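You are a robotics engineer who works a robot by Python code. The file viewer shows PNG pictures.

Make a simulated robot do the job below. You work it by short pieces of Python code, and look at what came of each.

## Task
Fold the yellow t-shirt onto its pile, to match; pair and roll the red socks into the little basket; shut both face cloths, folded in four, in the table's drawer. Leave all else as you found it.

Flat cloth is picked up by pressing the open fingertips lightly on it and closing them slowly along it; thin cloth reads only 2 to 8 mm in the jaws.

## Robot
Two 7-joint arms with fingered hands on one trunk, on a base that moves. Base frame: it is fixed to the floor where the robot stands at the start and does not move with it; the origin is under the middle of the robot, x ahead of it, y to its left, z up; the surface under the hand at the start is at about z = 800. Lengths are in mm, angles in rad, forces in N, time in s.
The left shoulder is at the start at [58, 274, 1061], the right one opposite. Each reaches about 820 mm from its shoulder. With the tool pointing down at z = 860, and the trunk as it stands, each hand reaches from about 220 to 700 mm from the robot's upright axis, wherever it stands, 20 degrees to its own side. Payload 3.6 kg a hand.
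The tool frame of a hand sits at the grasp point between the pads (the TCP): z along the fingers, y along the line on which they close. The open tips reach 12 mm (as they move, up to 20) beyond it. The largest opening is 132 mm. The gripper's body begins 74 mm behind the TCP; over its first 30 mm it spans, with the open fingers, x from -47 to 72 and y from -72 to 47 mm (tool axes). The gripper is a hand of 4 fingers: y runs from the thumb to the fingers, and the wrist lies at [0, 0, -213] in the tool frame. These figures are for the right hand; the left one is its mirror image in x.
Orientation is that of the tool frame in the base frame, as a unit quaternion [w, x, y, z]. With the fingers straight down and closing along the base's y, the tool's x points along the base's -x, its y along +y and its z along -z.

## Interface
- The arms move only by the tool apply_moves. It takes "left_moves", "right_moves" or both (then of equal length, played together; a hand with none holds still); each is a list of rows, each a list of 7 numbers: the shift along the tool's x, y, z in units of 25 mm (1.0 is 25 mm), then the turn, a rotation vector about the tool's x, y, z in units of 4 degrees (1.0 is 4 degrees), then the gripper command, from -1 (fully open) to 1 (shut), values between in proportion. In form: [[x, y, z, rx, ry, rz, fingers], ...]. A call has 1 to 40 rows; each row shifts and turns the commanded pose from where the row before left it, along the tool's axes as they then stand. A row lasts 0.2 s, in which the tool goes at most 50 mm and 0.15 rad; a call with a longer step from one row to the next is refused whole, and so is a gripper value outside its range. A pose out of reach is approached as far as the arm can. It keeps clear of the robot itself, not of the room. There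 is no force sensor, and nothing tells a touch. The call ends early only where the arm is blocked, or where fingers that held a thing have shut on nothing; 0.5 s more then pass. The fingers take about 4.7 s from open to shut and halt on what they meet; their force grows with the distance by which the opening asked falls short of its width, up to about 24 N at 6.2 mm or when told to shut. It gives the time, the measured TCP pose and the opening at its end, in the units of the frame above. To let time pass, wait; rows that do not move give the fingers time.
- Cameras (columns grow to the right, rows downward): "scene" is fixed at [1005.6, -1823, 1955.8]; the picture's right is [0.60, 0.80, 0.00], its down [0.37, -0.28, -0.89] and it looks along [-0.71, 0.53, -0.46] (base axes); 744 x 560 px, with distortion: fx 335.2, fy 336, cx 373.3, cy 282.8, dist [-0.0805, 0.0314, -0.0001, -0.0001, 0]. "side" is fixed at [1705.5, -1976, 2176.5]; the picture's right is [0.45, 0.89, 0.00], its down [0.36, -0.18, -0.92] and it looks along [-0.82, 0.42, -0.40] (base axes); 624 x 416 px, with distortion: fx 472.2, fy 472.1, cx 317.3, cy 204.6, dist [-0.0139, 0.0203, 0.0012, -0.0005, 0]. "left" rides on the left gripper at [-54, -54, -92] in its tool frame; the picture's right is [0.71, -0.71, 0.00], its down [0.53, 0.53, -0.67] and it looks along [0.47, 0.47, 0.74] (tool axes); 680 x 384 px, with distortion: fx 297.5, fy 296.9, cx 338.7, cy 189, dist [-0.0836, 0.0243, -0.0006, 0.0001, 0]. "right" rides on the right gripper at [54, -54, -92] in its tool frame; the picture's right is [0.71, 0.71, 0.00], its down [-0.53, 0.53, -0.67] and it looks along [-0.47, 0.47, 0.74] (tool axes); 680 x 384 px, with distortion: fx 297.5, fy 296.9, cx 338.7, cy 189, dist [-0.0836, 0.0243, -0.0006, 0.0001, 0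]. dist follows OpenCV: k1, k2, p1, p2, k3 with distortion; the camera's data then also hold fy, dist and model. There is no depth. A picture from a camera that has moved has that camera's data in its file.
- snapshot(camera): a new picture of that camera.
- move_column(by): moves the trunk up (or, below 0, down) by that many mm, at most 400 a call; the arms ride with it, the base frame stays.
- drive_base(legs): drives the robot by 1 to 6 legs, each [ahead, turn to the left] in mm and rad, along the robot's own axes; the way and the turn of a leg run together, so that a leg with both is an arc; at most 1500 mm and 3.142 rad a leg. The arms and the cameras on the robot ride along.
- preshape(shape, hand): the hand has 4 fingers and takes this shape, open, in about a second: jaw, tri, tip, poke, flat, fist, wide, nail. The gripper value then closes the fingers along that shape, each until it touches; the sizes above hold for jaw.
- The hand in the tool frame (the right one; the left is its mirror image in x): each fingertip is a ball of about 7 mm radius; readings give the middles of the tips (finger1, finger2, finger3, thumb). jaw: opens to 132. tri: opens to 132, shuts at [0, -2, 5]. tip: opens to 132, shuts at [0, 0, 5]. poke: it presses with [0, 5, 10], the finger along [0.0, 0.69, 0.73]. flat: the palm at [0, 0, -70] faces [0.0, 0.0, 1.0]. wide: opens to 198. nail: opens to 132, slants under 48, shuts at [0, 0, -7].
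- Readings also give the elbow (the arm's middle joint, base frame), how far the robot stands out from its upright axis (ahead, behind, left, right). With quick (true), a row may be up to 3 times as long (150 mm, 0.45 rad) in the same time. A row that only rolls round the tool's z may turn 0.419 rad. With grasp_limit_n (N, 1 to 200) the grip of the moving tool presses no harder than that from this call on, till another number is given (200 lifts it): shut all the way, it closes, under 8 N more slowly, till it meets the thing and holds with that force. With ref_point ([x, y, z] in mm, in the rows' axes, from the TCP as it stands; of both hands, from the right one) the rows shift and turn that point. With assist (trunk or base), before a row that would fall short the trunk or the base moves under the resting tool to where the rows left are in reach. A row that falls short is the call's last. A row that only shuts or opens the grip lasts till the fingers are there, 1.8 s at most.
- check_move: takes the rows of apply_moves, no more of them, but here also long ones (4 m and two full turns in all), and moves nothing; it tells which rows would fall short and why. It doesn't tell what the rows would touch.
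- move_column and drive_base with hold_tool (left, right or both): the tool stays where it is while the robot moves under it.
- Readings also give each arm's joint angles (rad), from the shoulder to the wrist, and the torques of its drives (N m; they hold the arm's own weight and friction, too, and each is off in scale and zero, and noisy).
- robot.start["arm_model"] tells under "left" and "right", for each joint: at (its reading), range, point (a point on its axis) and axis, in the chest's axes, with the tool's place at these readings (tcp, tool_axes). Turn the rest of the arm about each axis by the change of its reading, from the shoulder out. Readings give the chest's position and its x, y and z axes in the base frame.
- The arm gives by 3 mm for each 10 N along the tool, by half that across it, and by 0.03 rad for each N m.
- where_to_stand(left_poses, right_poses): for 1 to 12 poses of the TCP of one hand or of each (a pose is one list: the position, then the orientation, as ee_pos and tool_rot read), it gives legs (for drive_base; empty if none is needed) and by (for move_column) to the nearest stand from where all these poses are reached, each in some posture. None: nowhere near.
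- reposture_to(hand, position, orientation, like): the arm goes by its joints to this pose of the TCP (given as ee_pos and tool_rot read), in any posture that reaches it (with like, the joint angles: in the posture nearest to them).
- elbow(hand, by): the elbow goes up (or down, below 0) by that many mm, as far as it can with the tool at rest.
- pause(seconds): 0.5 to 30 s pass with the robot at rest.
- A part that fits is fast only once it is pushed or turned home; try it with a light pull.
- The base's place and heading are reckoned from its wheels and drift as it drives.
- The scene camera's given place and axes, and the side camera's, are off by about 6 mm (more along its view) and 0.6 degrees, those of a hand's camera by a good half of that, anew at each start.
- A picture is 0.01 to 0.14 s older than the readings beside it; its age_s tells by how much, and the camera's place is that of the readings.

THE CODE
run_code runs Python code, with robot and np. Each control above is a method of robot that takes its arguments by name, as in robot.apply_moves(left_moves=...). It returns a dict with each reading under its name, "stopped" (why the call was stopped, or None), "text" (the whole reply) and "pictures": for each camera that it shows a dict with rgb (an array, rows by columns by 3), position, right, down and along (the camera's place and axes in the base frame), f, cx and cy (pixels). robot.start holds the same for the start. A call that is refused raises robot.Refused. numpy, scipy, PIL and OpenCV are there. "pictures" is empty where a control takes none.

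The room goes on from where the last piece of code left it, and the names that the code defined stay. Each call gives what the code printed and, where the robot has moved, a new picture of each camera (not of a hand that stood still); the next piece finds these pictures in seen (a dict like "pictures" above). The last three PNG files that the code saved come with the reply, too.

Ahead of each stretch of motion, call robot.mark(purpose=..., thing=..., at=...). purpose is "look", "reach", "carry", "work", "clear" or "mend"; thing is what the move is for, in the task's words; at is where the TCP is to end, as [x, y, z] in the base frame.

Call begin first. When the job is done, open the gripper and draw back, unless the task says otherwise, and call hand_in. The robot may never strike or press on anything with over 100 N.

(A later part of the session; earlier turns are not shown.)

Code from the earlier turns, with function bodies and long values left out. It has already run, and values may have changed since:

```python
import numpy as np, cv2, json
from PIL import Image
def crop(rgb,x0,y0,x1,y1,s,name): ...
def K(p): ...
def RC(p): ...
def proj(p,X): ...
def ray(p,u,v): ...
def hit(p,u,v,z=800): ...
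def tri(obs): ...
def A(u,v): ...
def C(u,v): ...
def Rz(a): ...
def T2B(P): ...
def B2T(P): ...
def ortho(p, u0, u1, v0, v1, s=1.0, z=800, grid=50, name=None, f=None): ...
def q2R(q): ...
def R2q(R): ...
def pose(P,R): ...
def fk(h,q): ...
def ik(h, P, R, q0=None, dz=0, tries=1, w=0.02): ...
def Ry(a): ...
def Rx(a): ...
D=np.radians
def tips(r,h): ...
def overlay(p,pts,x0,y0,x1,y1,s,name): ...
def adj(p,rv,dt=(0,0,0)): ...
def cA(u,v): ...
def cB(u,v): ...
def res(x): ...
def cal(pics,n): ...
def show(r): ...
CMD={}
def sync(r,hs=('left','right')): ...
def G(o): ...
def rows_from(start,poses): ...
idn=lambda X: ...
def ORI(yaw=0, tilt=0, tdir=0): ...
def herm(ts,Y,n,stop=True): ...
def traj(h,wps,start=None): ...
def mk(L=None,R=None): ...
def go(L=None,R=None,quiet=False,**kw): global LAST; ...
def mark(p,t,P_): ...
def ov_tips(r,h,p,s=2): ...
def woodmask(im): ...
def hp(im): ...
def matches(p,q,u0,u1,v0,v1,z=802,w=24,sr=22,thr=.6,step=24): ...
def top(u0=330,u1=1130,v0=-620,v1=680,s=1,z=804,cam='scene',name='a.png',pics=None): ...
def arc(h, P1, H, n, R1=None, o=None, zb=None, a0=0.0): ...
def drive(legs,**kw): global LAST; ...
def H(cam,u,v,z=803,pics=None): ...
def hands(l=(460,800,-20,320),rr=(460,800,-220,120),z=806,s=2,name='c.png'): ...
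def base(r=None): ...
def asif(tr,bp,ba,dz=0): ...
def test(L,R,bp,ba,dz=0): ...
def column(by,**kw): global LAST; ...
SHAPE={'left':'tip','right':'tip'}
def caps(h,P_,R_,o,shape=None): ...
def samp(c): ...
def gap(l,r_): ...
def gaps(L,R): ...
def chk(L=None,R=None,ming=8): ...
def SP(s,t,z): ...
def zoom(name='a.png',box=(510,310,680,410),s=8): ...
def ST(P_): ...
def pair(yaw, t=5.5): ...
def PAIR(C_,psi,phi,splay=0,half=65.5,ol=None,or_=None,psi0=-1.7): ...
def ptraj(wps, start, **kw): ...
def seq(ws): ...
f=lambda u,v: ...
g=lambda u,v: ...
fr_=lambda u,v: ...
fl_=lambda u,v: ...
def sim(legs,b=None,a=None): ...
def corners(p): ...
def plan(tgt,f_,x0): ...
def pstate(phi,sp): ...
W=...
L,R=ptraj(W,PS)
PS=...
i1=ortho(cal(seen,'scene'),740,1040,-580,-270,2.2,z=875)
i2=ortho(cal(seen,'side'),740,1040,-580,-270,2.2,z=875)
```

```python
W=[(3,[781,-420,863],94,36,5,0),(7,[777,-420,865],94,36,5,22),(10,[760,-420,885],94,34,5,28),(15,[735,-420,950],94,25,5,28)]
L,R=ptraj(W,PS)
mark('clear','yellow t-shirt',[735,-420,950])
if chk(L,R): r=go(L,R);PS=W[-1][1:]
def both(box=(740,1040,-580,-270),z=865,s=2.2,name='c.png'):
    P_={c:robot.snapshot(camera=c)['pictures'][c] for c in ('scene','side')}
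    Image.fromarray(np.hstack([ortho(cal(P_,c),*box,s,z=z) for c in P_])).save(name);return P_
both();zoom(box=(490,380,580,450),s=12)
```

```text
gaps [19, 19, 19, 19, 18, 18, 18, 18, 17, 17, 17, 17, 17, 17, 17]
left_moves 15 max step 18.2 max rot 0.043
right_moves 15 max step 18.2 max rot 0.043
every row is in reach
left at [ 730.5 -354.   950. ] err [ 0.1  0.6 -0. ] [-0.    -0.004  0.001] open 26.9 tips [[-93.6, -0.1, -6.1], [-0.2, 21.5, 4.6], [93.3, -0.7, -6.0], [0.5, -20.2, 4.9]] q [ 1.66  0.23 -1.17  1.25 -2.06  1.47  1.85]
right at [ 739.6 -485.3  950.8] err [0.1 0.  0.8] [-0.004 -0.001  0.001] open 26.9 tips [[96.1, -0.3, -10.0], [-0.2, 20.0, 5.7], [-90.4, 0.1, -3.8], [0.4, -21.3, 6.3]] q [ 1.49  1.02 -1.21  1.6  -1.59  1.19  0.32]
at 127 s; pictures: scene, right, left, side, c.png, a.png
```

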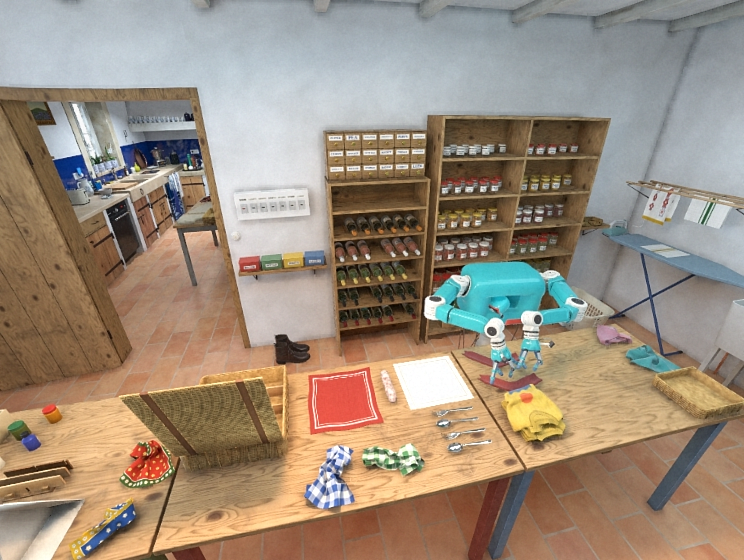

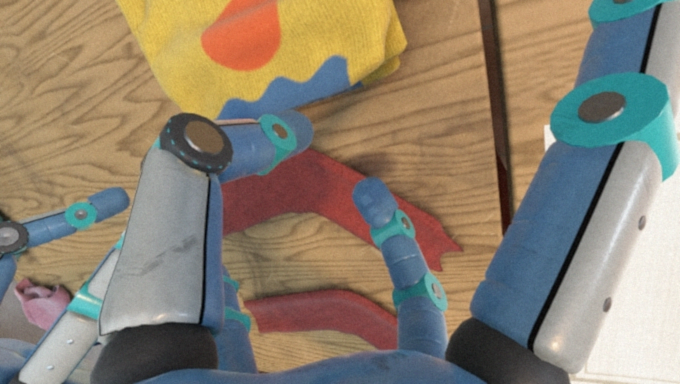

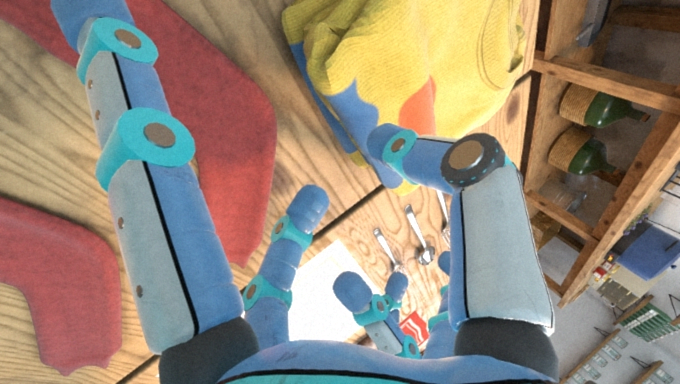

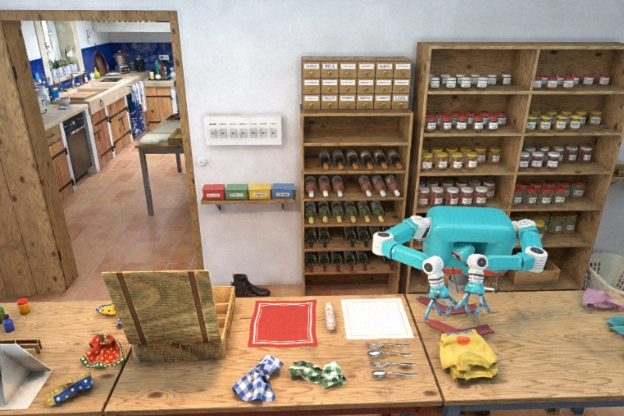

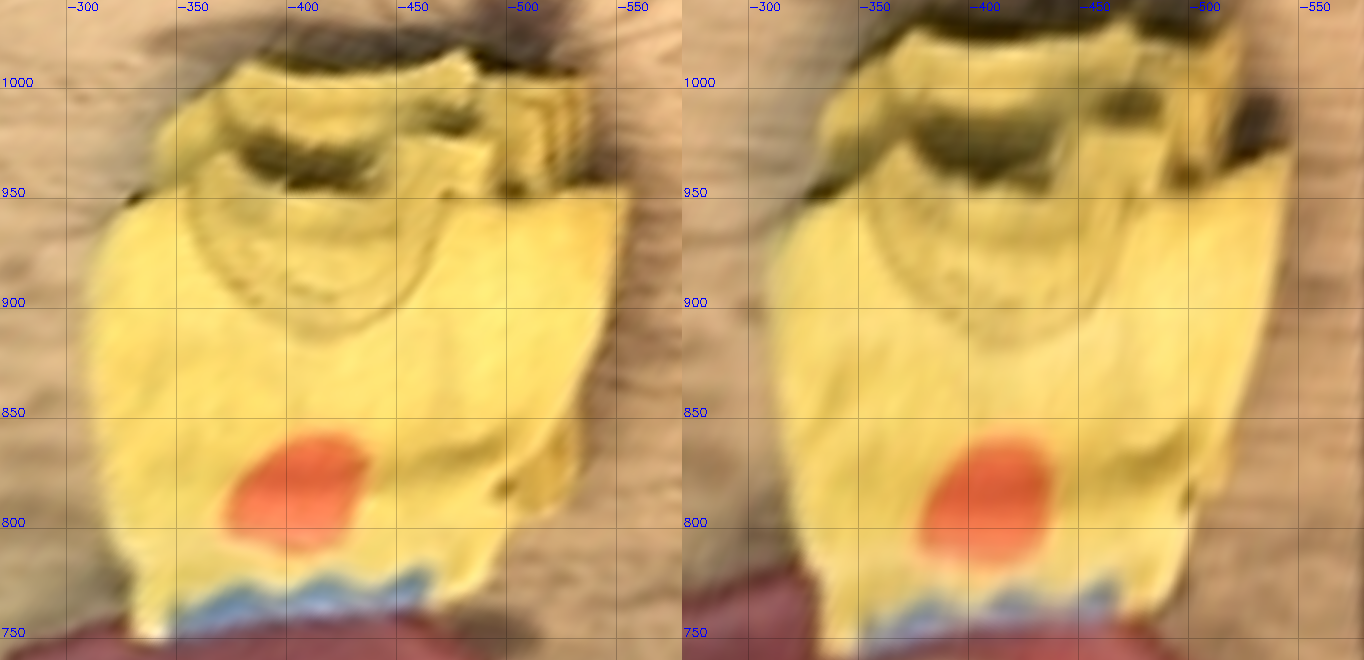

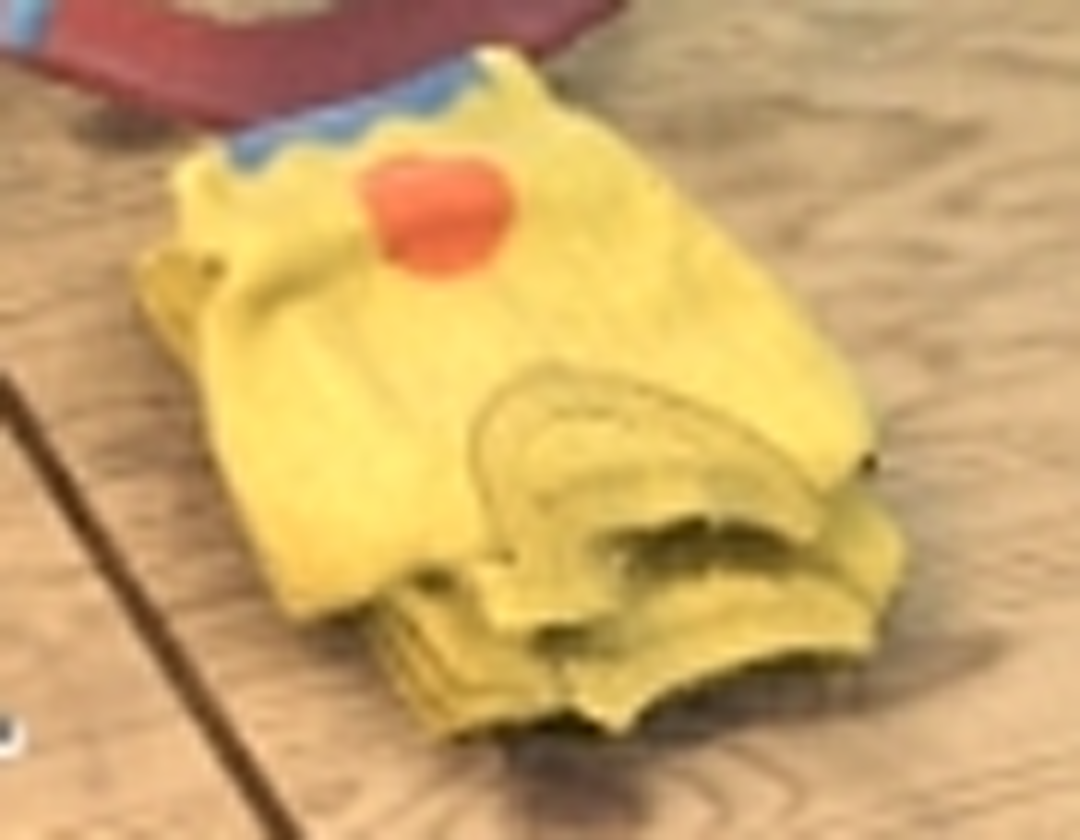

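```python
S15=dict(seen)
crop(seen['side']['rgb'],425,315,515,390,12,'a.png');crop(seen['right']['rgb'],100,0,440,190,4,'b.png');crop(seen['left']['rgb'],260,0,560,220,4,'c.png')
a=cal(seen,'scene');b=cal(seen,'side');f=lambda u,v:(490+u/12-.5,380+v/12-.5)
X,e=tri([(a,*f(438,213)),(seen['right'],243,32)]);print('sun',B2T(X).round(),np.round(e,1))
X,e=tri([(a,*f(238,160)),(seen['right'],345,60)]);print('wave R',B2T(X).round(),np.round(e,1))
X,e=tri([(a,*f(540,362)),(seen['left'],477,55)]);print('neck',B2T(X).round(),np.round(e,1))
```

```text
sun [ 824. -416.  875.] [0.9 0.9]
wave R [ 788. -478.  882.] [2.3 2.3]
neck [ 889. -415.  871.] [2.2 2.2]
at 127 s; pictures: a.png, b.png, c.png
```

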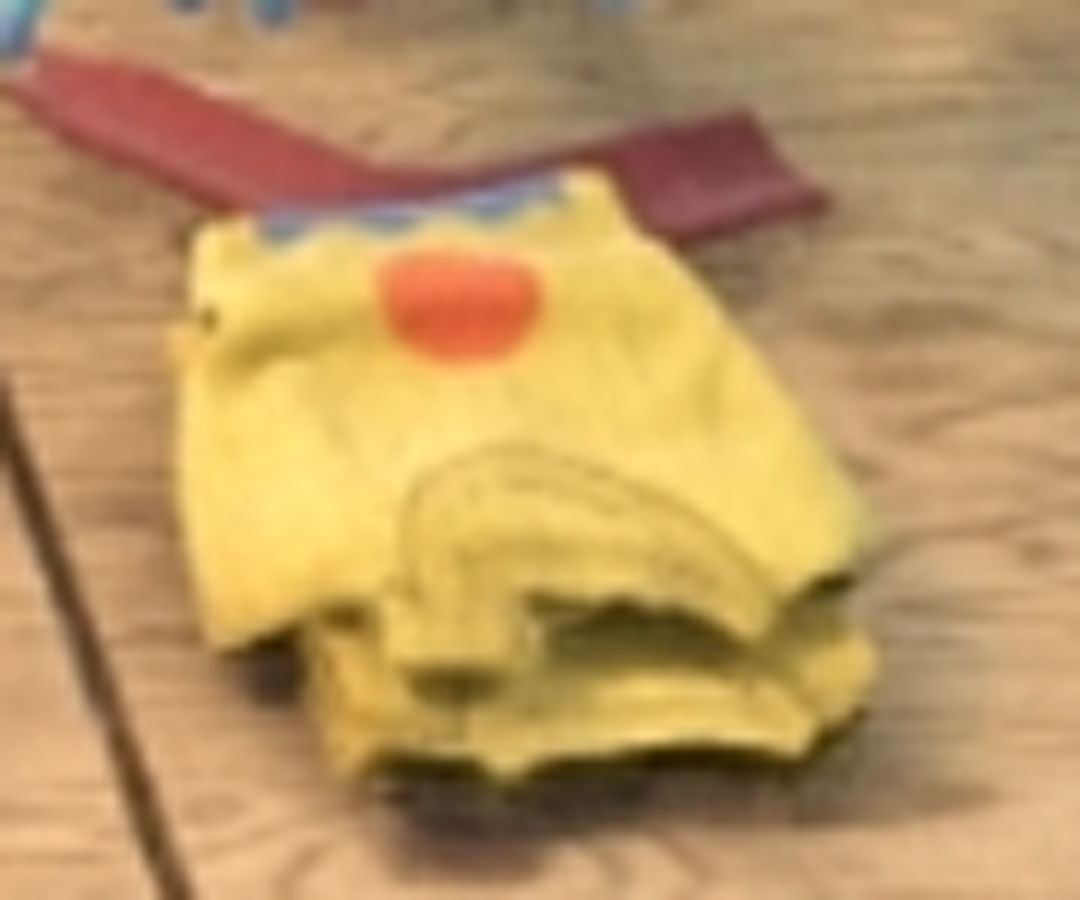

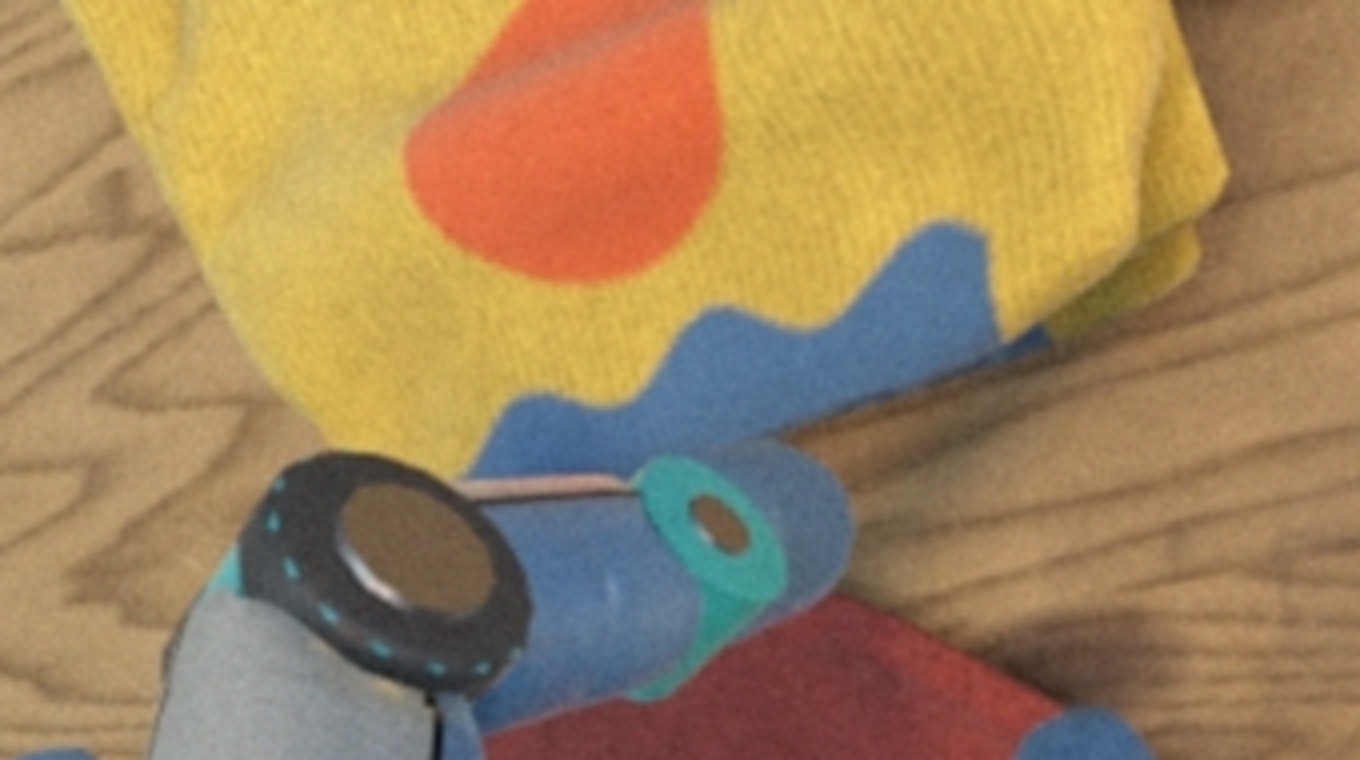

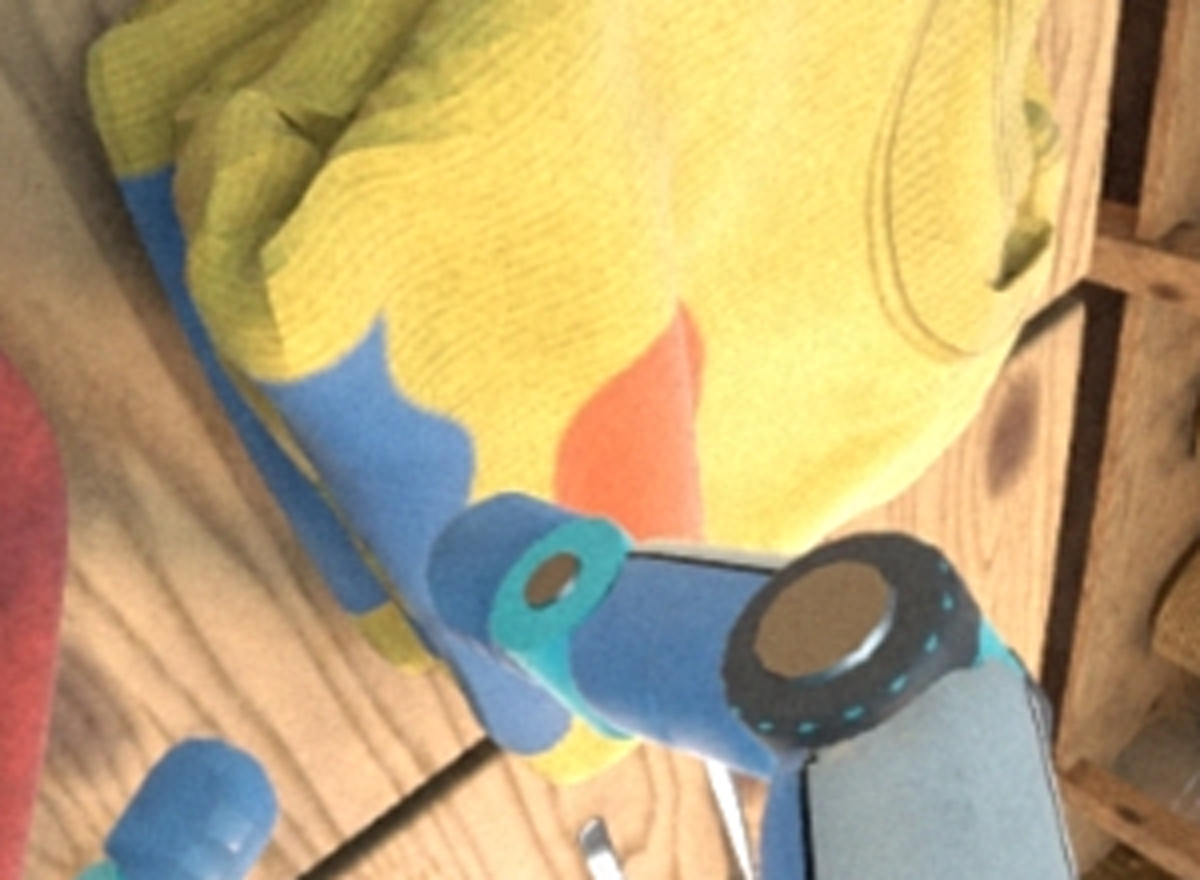

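```python
def OR2(yaw,tilt,tdir): return Rz(D(tdir))@ORI(yaw,tilt,0)
OLf=OR2(135,55,-22);ORf=OR2(135,52,8)
mark('mend','yellow t-shirt',[900,-530,885])
L=traj('left',[(9,[830,-255,945],OR2(135,48,-20),36)]);R=traj('right',[(9,[830,-580,945],OR2(135,45,6),36)])
if chk(L,R):
    r=go(L,R)
    for h in ('left','right'):
        r=robot.preshape(shape='flat',hand=h);print(r[h+'_fingertips'],r[h+'_opening']);SHAPE[h]='jaw';CMD[h][2]=132
    LAST=r
```

```text
gaps [23, 39, 61, 86, 116, 147, 171, 189, 195]
left_moves 9 max step 23.4 max rot 0.058
right_moves 9 max step 21.7 max rot 0.108
every row is in reach
left at [ 829.4 -255.2  944.8] err [-0.6 -0.2 -0.2] [-0.003  0.002 -0.004] open 33.9 tips [[-93.6, -0.1, -6.1], [0.1, 23.4, 5.1], [93.3, -0.7, -6.0], [-0.1, -24.2, 5.6]] q [ 1.48  0.56 -1.22  1.5  -2.38  1.18  1.94]
right at [ 831.  -580.4  945.3] err [ 1.  -0.4  0.3] [-0.     0.     0.001] open 34.2 tips [[96.1, -0.3, -10.0], [0.0, 23.6, 5.1], [-90.4, 0.1, -3.8], [0.4, -25.3, 6.1]] q [ 1.39  1.05 -1.25  1.44 -1.93  0.82 -0.19]
[[-22.8, 0.1, 13.7], [0.2, 24.2, 13.8], [22.0, 0.0, 12.9], [0.0, 19.3, -3.5]] 0.0
[[21.8, -0.2, 13.6], [-0.5, 23.9, 14.2], [-29.6, -0.2, 15.0], [-0.2, 18.5, -3.9]] 0.0
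at 131 s; pictures: scene, right, left, side
```

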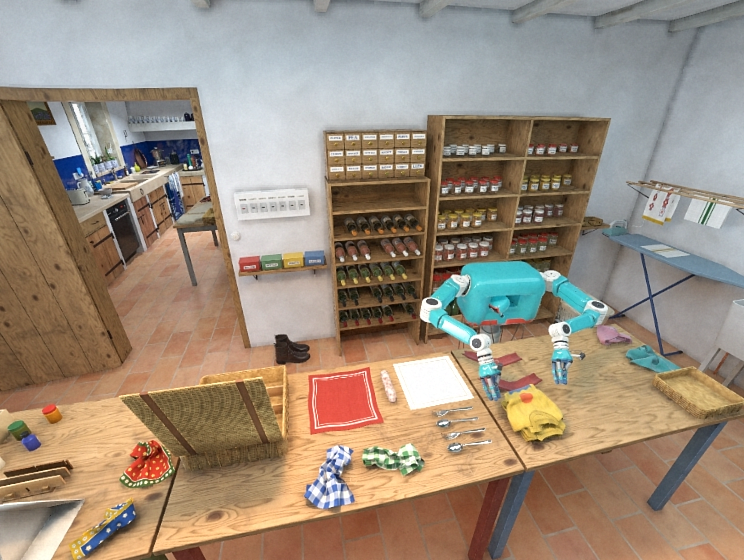

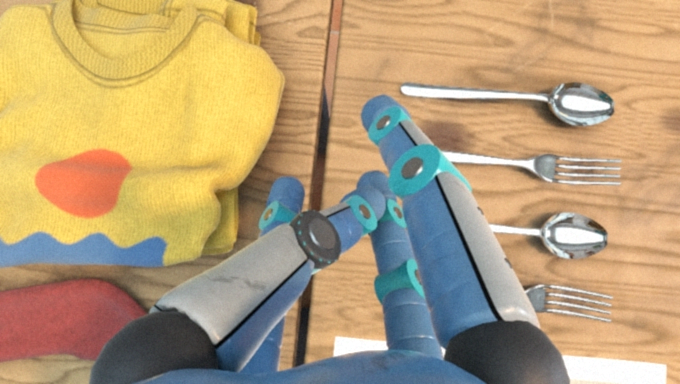

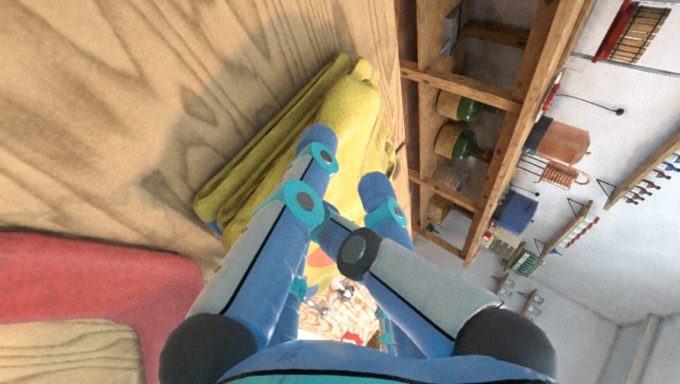

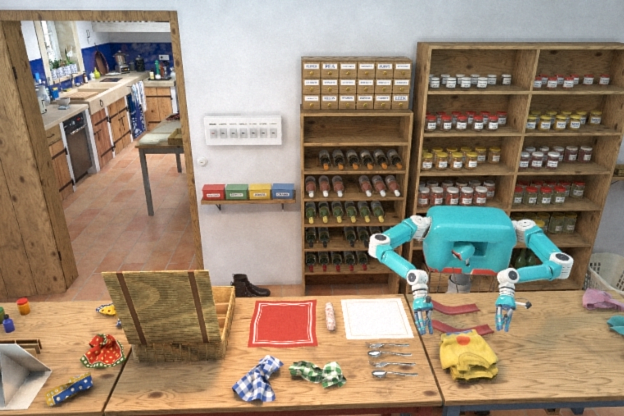

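```python
S16=dict(seen)
crop(seen['right']['rgb'],0,0,340,300,3.5,'a.png');crop(seen['left']['rgb'],180,30,420,300,4,'b.png')
a=cal(S15,'scene');f=lambda u,v:(490+u/12-.5,380+v/12-.5)
X,e=tri([(a,*f(298,615)),(seen['right'],283,78)]);print('R shoulder corner',B2T(X).round(),np.round(e,1))
X,e=tri([(a,*f(438,213)),(seen['right'],84,182)]);print('sun',B2T(X).round(),np.round(e,1))
ortho(seen['right'],740,1040,-580,-300,3,z=865,name='c.png');
```

```text
R shoulder corner [ 924. -523.  819.] [0.1 0.1]
sun [ 818. -407.  870.] [2.3 2.3]
at 131 s; pictures: a.png, b.png, c.png
```

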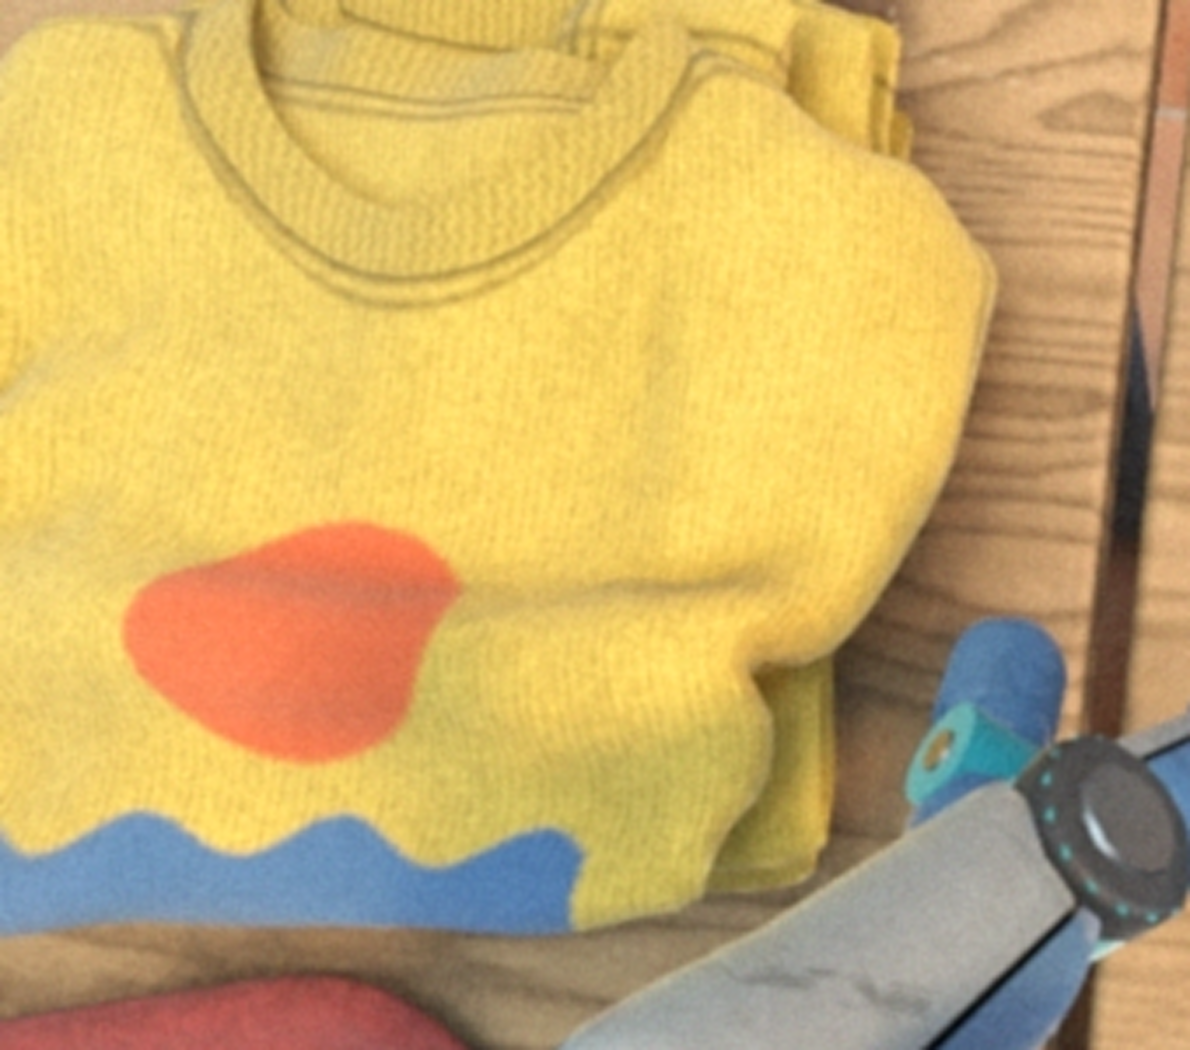

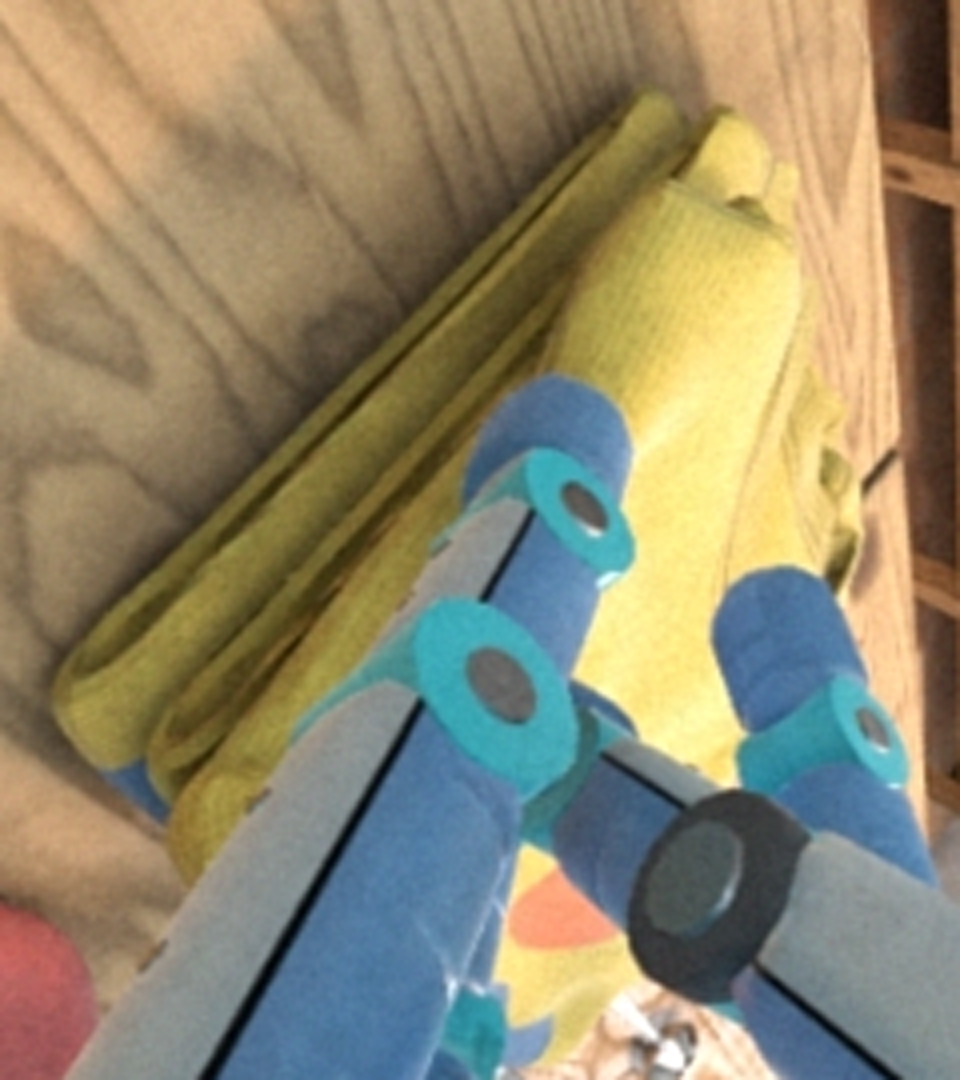

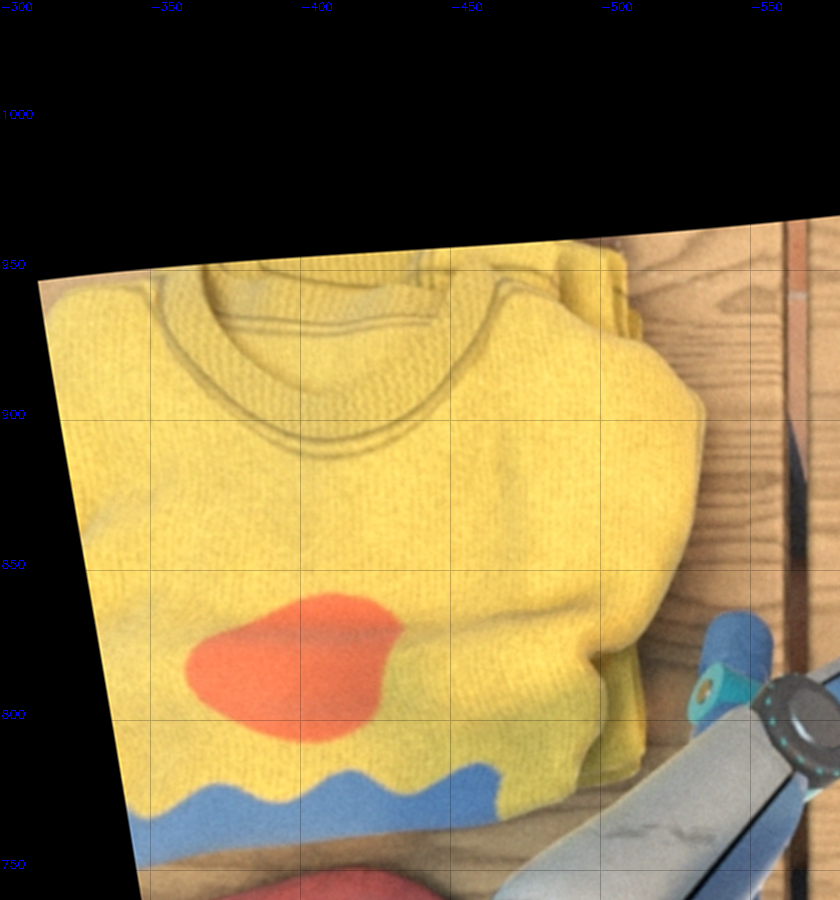

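```python
tR=np.array([-29.6,0,15.]);tL=np.array([0,24.2,13.8])
def at(P_,R_,t): return np.array(P_,float)-R_@t
ORf=OR2(135,50,8);OLf=OR2(135,55,-24)
R=traj('right',[(5,at([892,-556,860],ORf,tR),ORf),(8,at([902,-545,822],ORf,tR)),(11,at([903,-521,834],ORf,tR)),(14,at([903,-512,856],ORf,tR)),(19,at([903,-486,873],ORf,tR))])
L=traj('left',[(8,at([895,-290,880],OLf,tL),OLf),(13,at([900,-300,866],OLf,tL)),(19,at([900,-324,868],OLf,tL))])
if chk(L,R): r=go(L,R)
both();zoom(box=(490,370,590,450),s=12)
```

```text
gaps 67.0
left_moves 19 max step 14.9 max rot 0.026
right_moves 19 max step 23.6 max rot 0.028
every row is in reach
left at [ 906.2 -306.7  890. ] err [0.6 1.1 0.1] [0.003 0.001 0.001] open 0.0 tips [[-14.2, -0.2, 12.2], [0.0, 27.6, 13.8], [17.8, -0.2, 13.1], [0.2, 21.9, -5.2]] q [ 1.45  0.3  -1.28  0.95 -2.48  0.78  1.8 ]
right at [ 908.5 -506.3  898.6] err [ 0.6  0.2 -0.1] [-0.    -0.001  0.003] open 126.0 tips [[18.4, 0.0, 12.1], [0.3, 23.9, 13.6], [-13.9, -0.3, 12.4], [0.5, 19.9, -4.5]] q [ 1.39  0.7  -1.27  1.04 -2.03  0.66 -0.23]
at 135 s; pictures: scene, right, left, side, c.png, a.png
```

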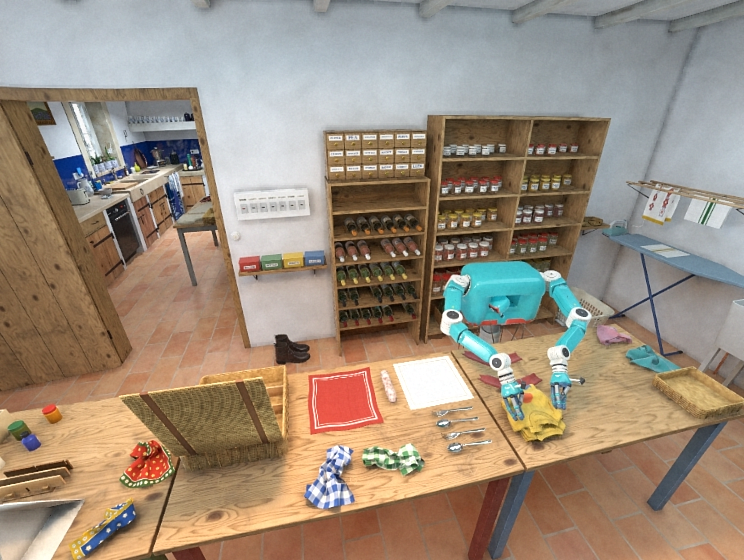

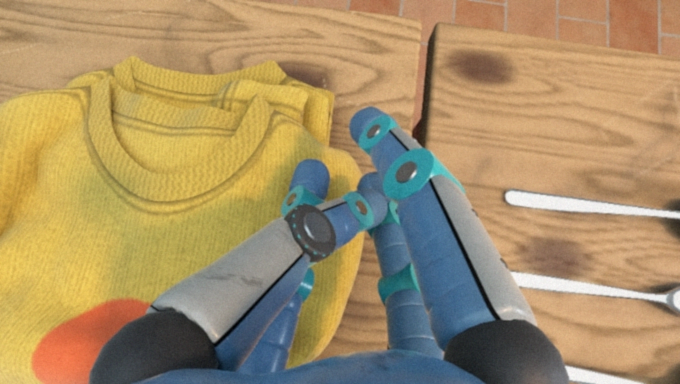

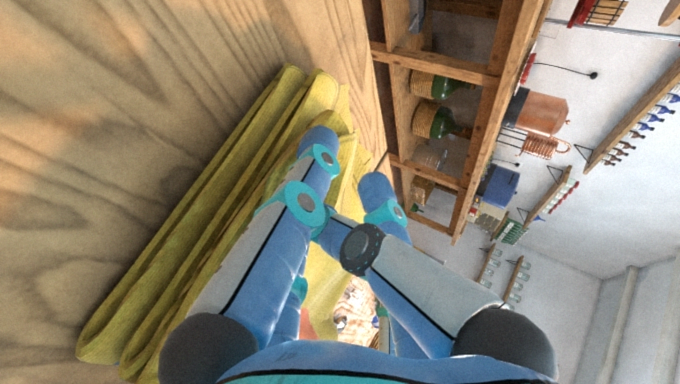

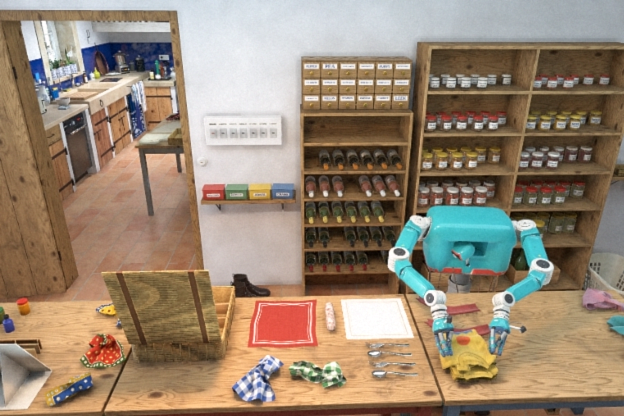

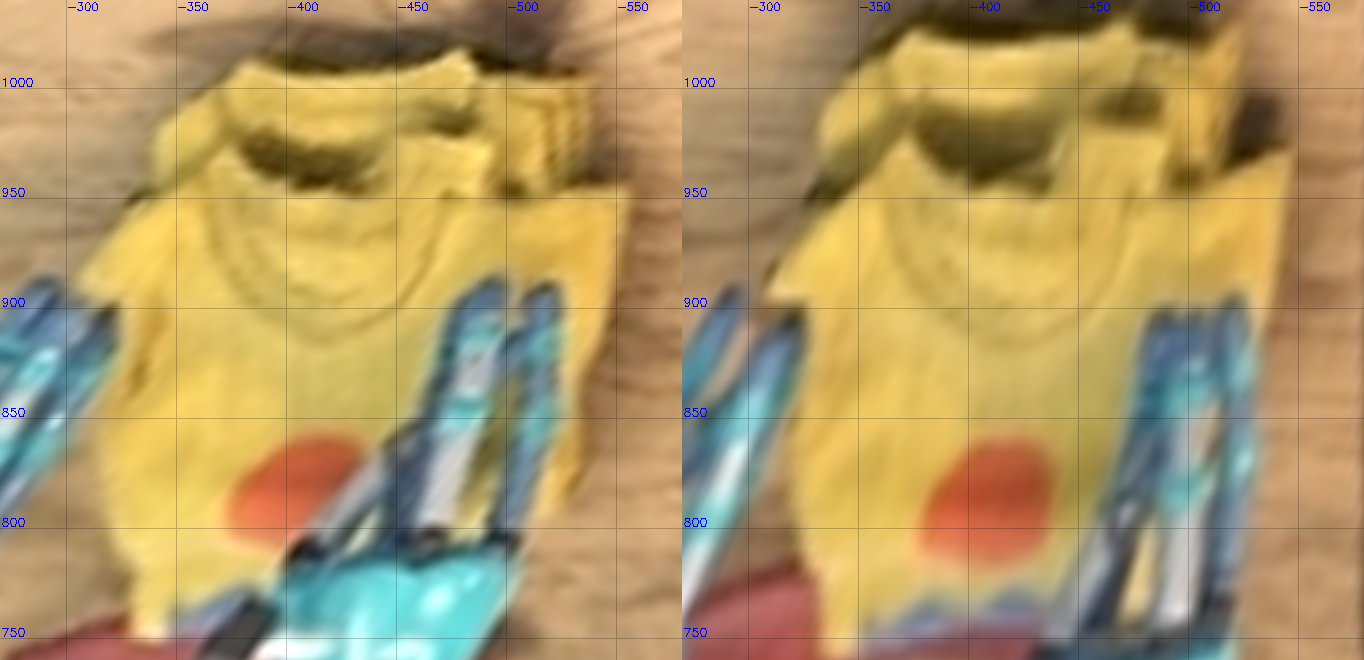

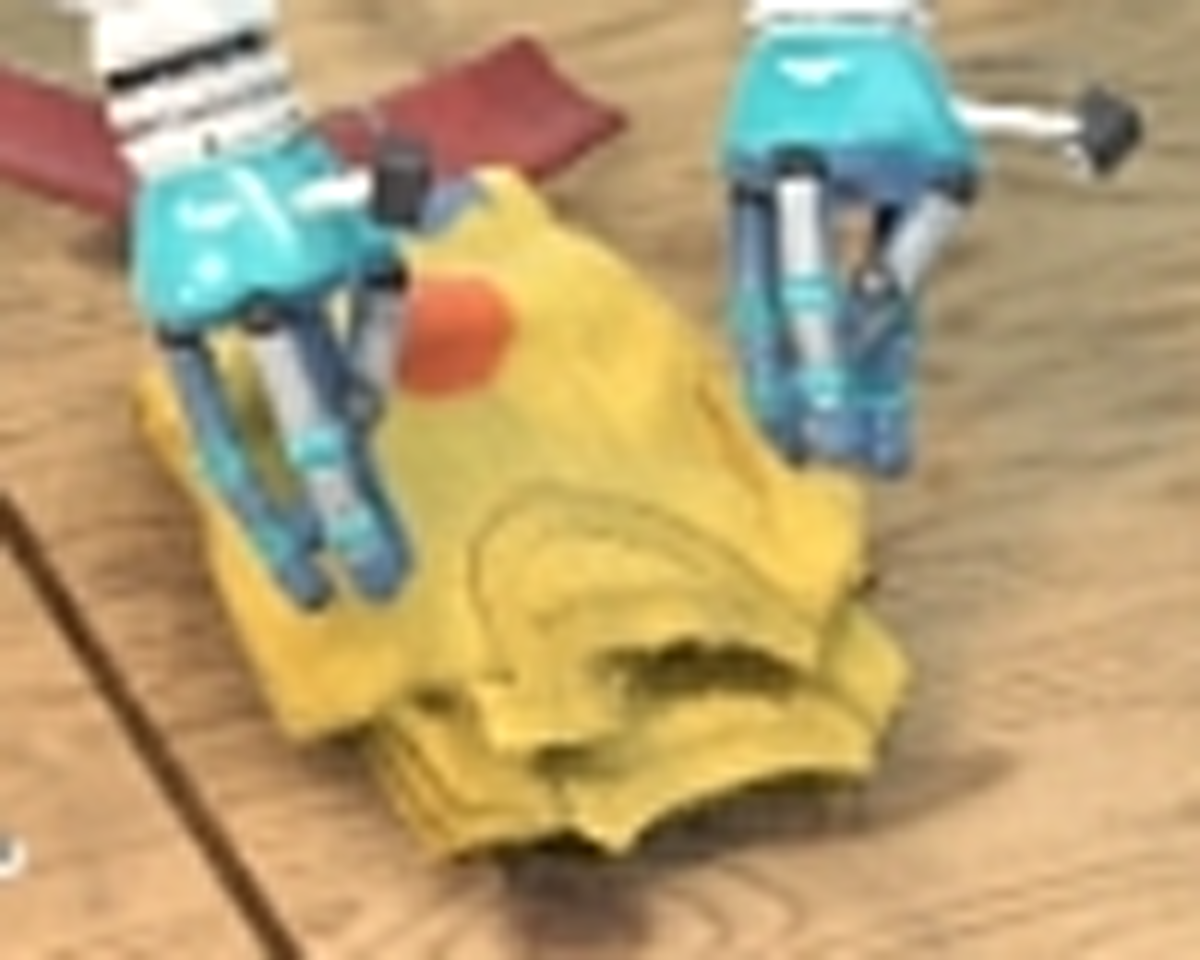

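```python
S17=dict(seen)
X,e=tri([(S16['right'],283,78),(seen['right'],358,168)]);print('corner',B2T(X).round(),e)
tR=np.array([-13.9,-0.3,12.4]);print(CMD['right'][0]+CMD['right'][1]@tR)
R=traj('right',[(4,at([905,-545,872],ORf,tR)),(8,at([908,-543,826],ORf,tR)),(12,at([908,-517,833],ORf,tR)),(16,at([908,-503,850],ORf,tR)),(22,at([908,-474,866],ORf,tR))])
if chk(None,R): r=go(None,R)
both();zoom(box=(490,370,590,450),s=12)
```

```text
corner [ 937. -517.  790.] [np.float64(1.69486492415002), np.float64(1.6948649241500253)]
[ 909.74472344 -496.04855217  883.33805131]
gaps [74, 90, 106, 114, 114, 116, 118, 119, 116, 108, 99, 93, 88, 83, 79, 75, 69, 62, 56, 50, 45, 44]
right_moves 22 max step 17.3 max rot 0.0
every row is in reach
right at [ 906.9 -484.   881.3] err [ 0.8  0.4 -0. ] [ 0.001 -0.001  0.004] open 126.0 tips [[18.4, 0.0, 12.1], [0.5, 26.3, 14.7], [-19.1, 0.5, 13.7], [0.5, 19.9, -4.5]] q [ 1.37  0.65 -1.27  1.04 -2.12  0.66 -0.16]
at 140 s; pictures: scene, right, side, c.png, a.png
```

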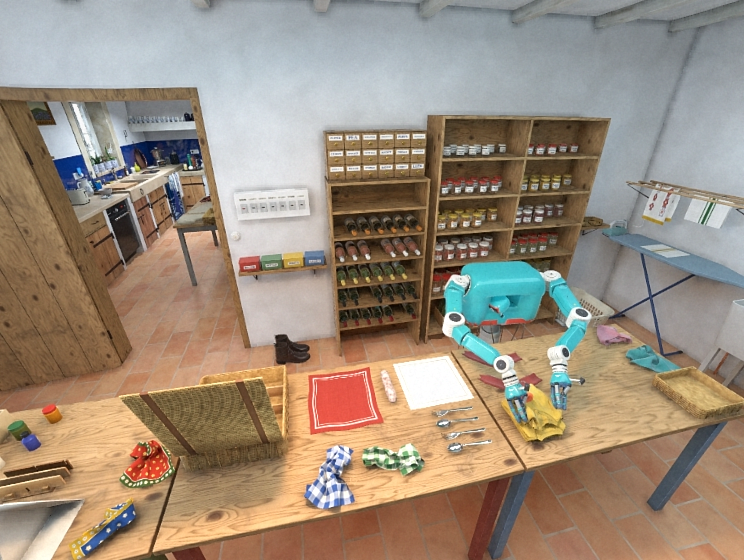

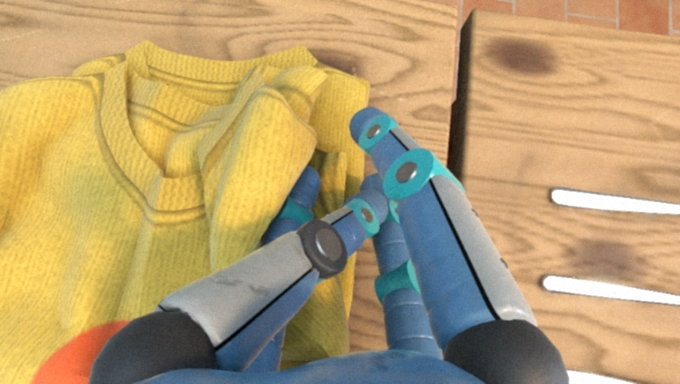

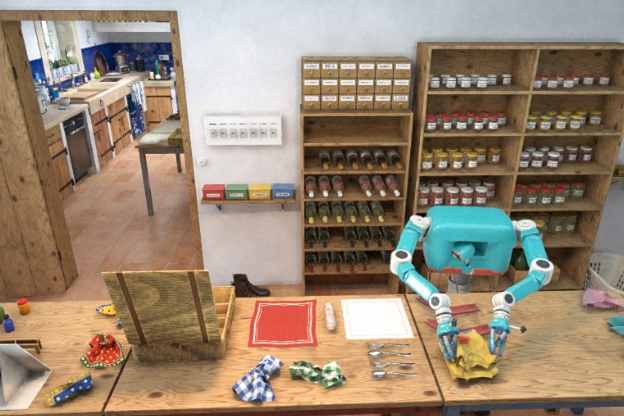

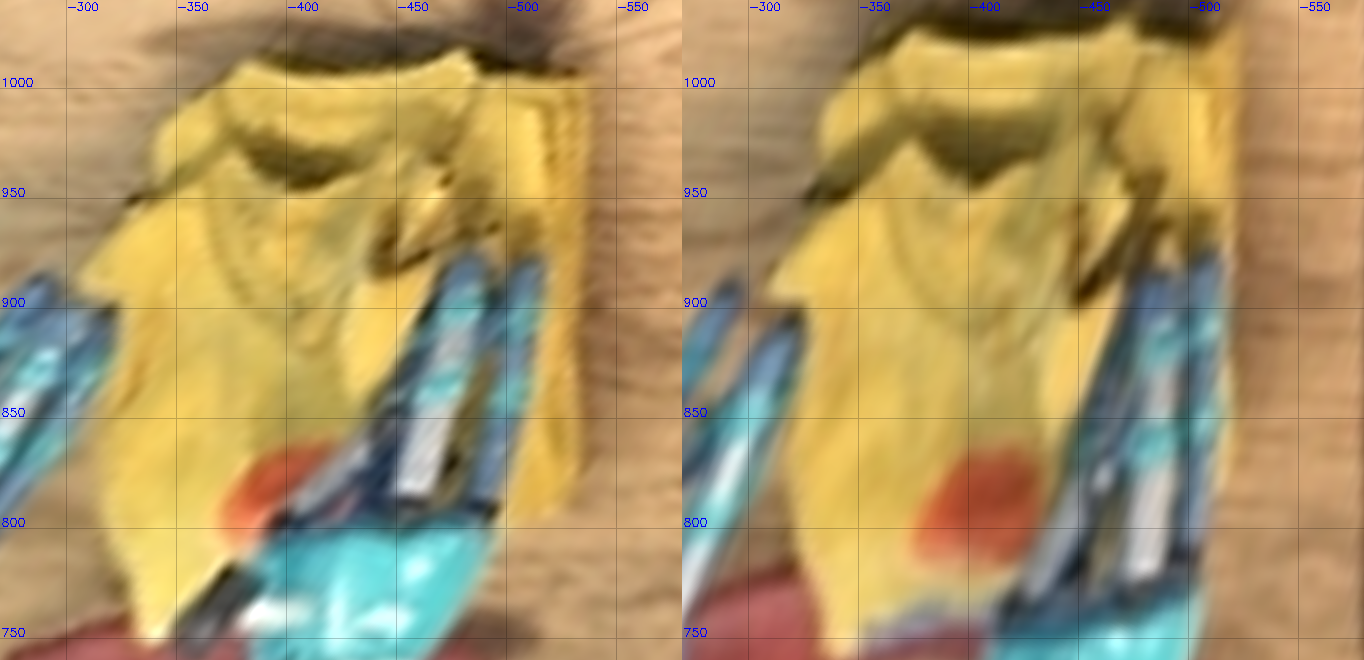

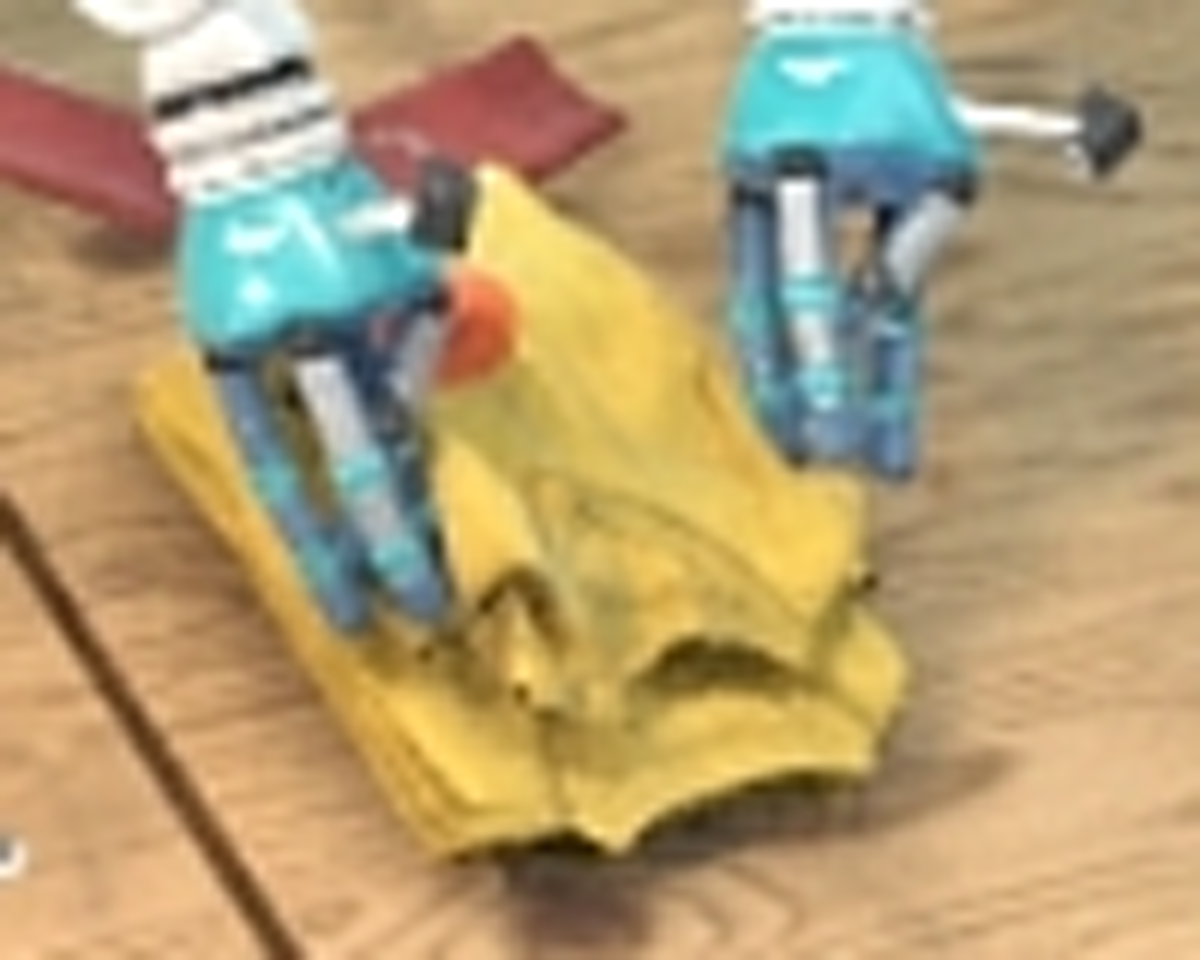

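```python
R=traj('right',[(6,at([906,-515,870],ORf,tR)),(11,at([880,-535,925],ORf,tR))])
L=traj('left',[(5,at([898,-296,868],OLf,tL)),(11,at([870,-285,925],OLf,tL))])
if chk(L,R): r=go(L,R)
both();zoom(box=(490,370,590,450),s=12)
```

```text
gaps [49, 61, 76, 93, 106, 115, 124, 131, 137, 142, 143]
left_moves 11 max step 15.4 max rot 0.0
right_moves 11 max step 18.3 max rot 0.0
every row is in reach
left at [ 875.2 -267.9  946.8] err [-0.4  0.9 -0.1] [ 0.003 -0.003  0.002] open 0.0 tips [[-15.6, -1.1, 13.0], [0.5, 25.2, 13.0], [17.8, -0.2, 13.1], [0.0, 21.2, -5.8]] q [ 1.46  0.52 -1.22  1.33 -2.47  0.97  1.86]
right at [ 878.7 -545.8  940.3] err [ 0.6 -0.4 -0. ] [0.001 0.002 0.   ] open 126.0 tips [[18.4, 0.0, 12.1], [0.3, 25.2, 13.3], [-18.4, -0.2, 10.6], [-0.4, 20.5, -5.5]] q [ 1.4   0.89 -1.25  1.25 -1.98  0.72 -0.23]
at 143 s; pictures: scene, right, left, side, c.png, a.png
```

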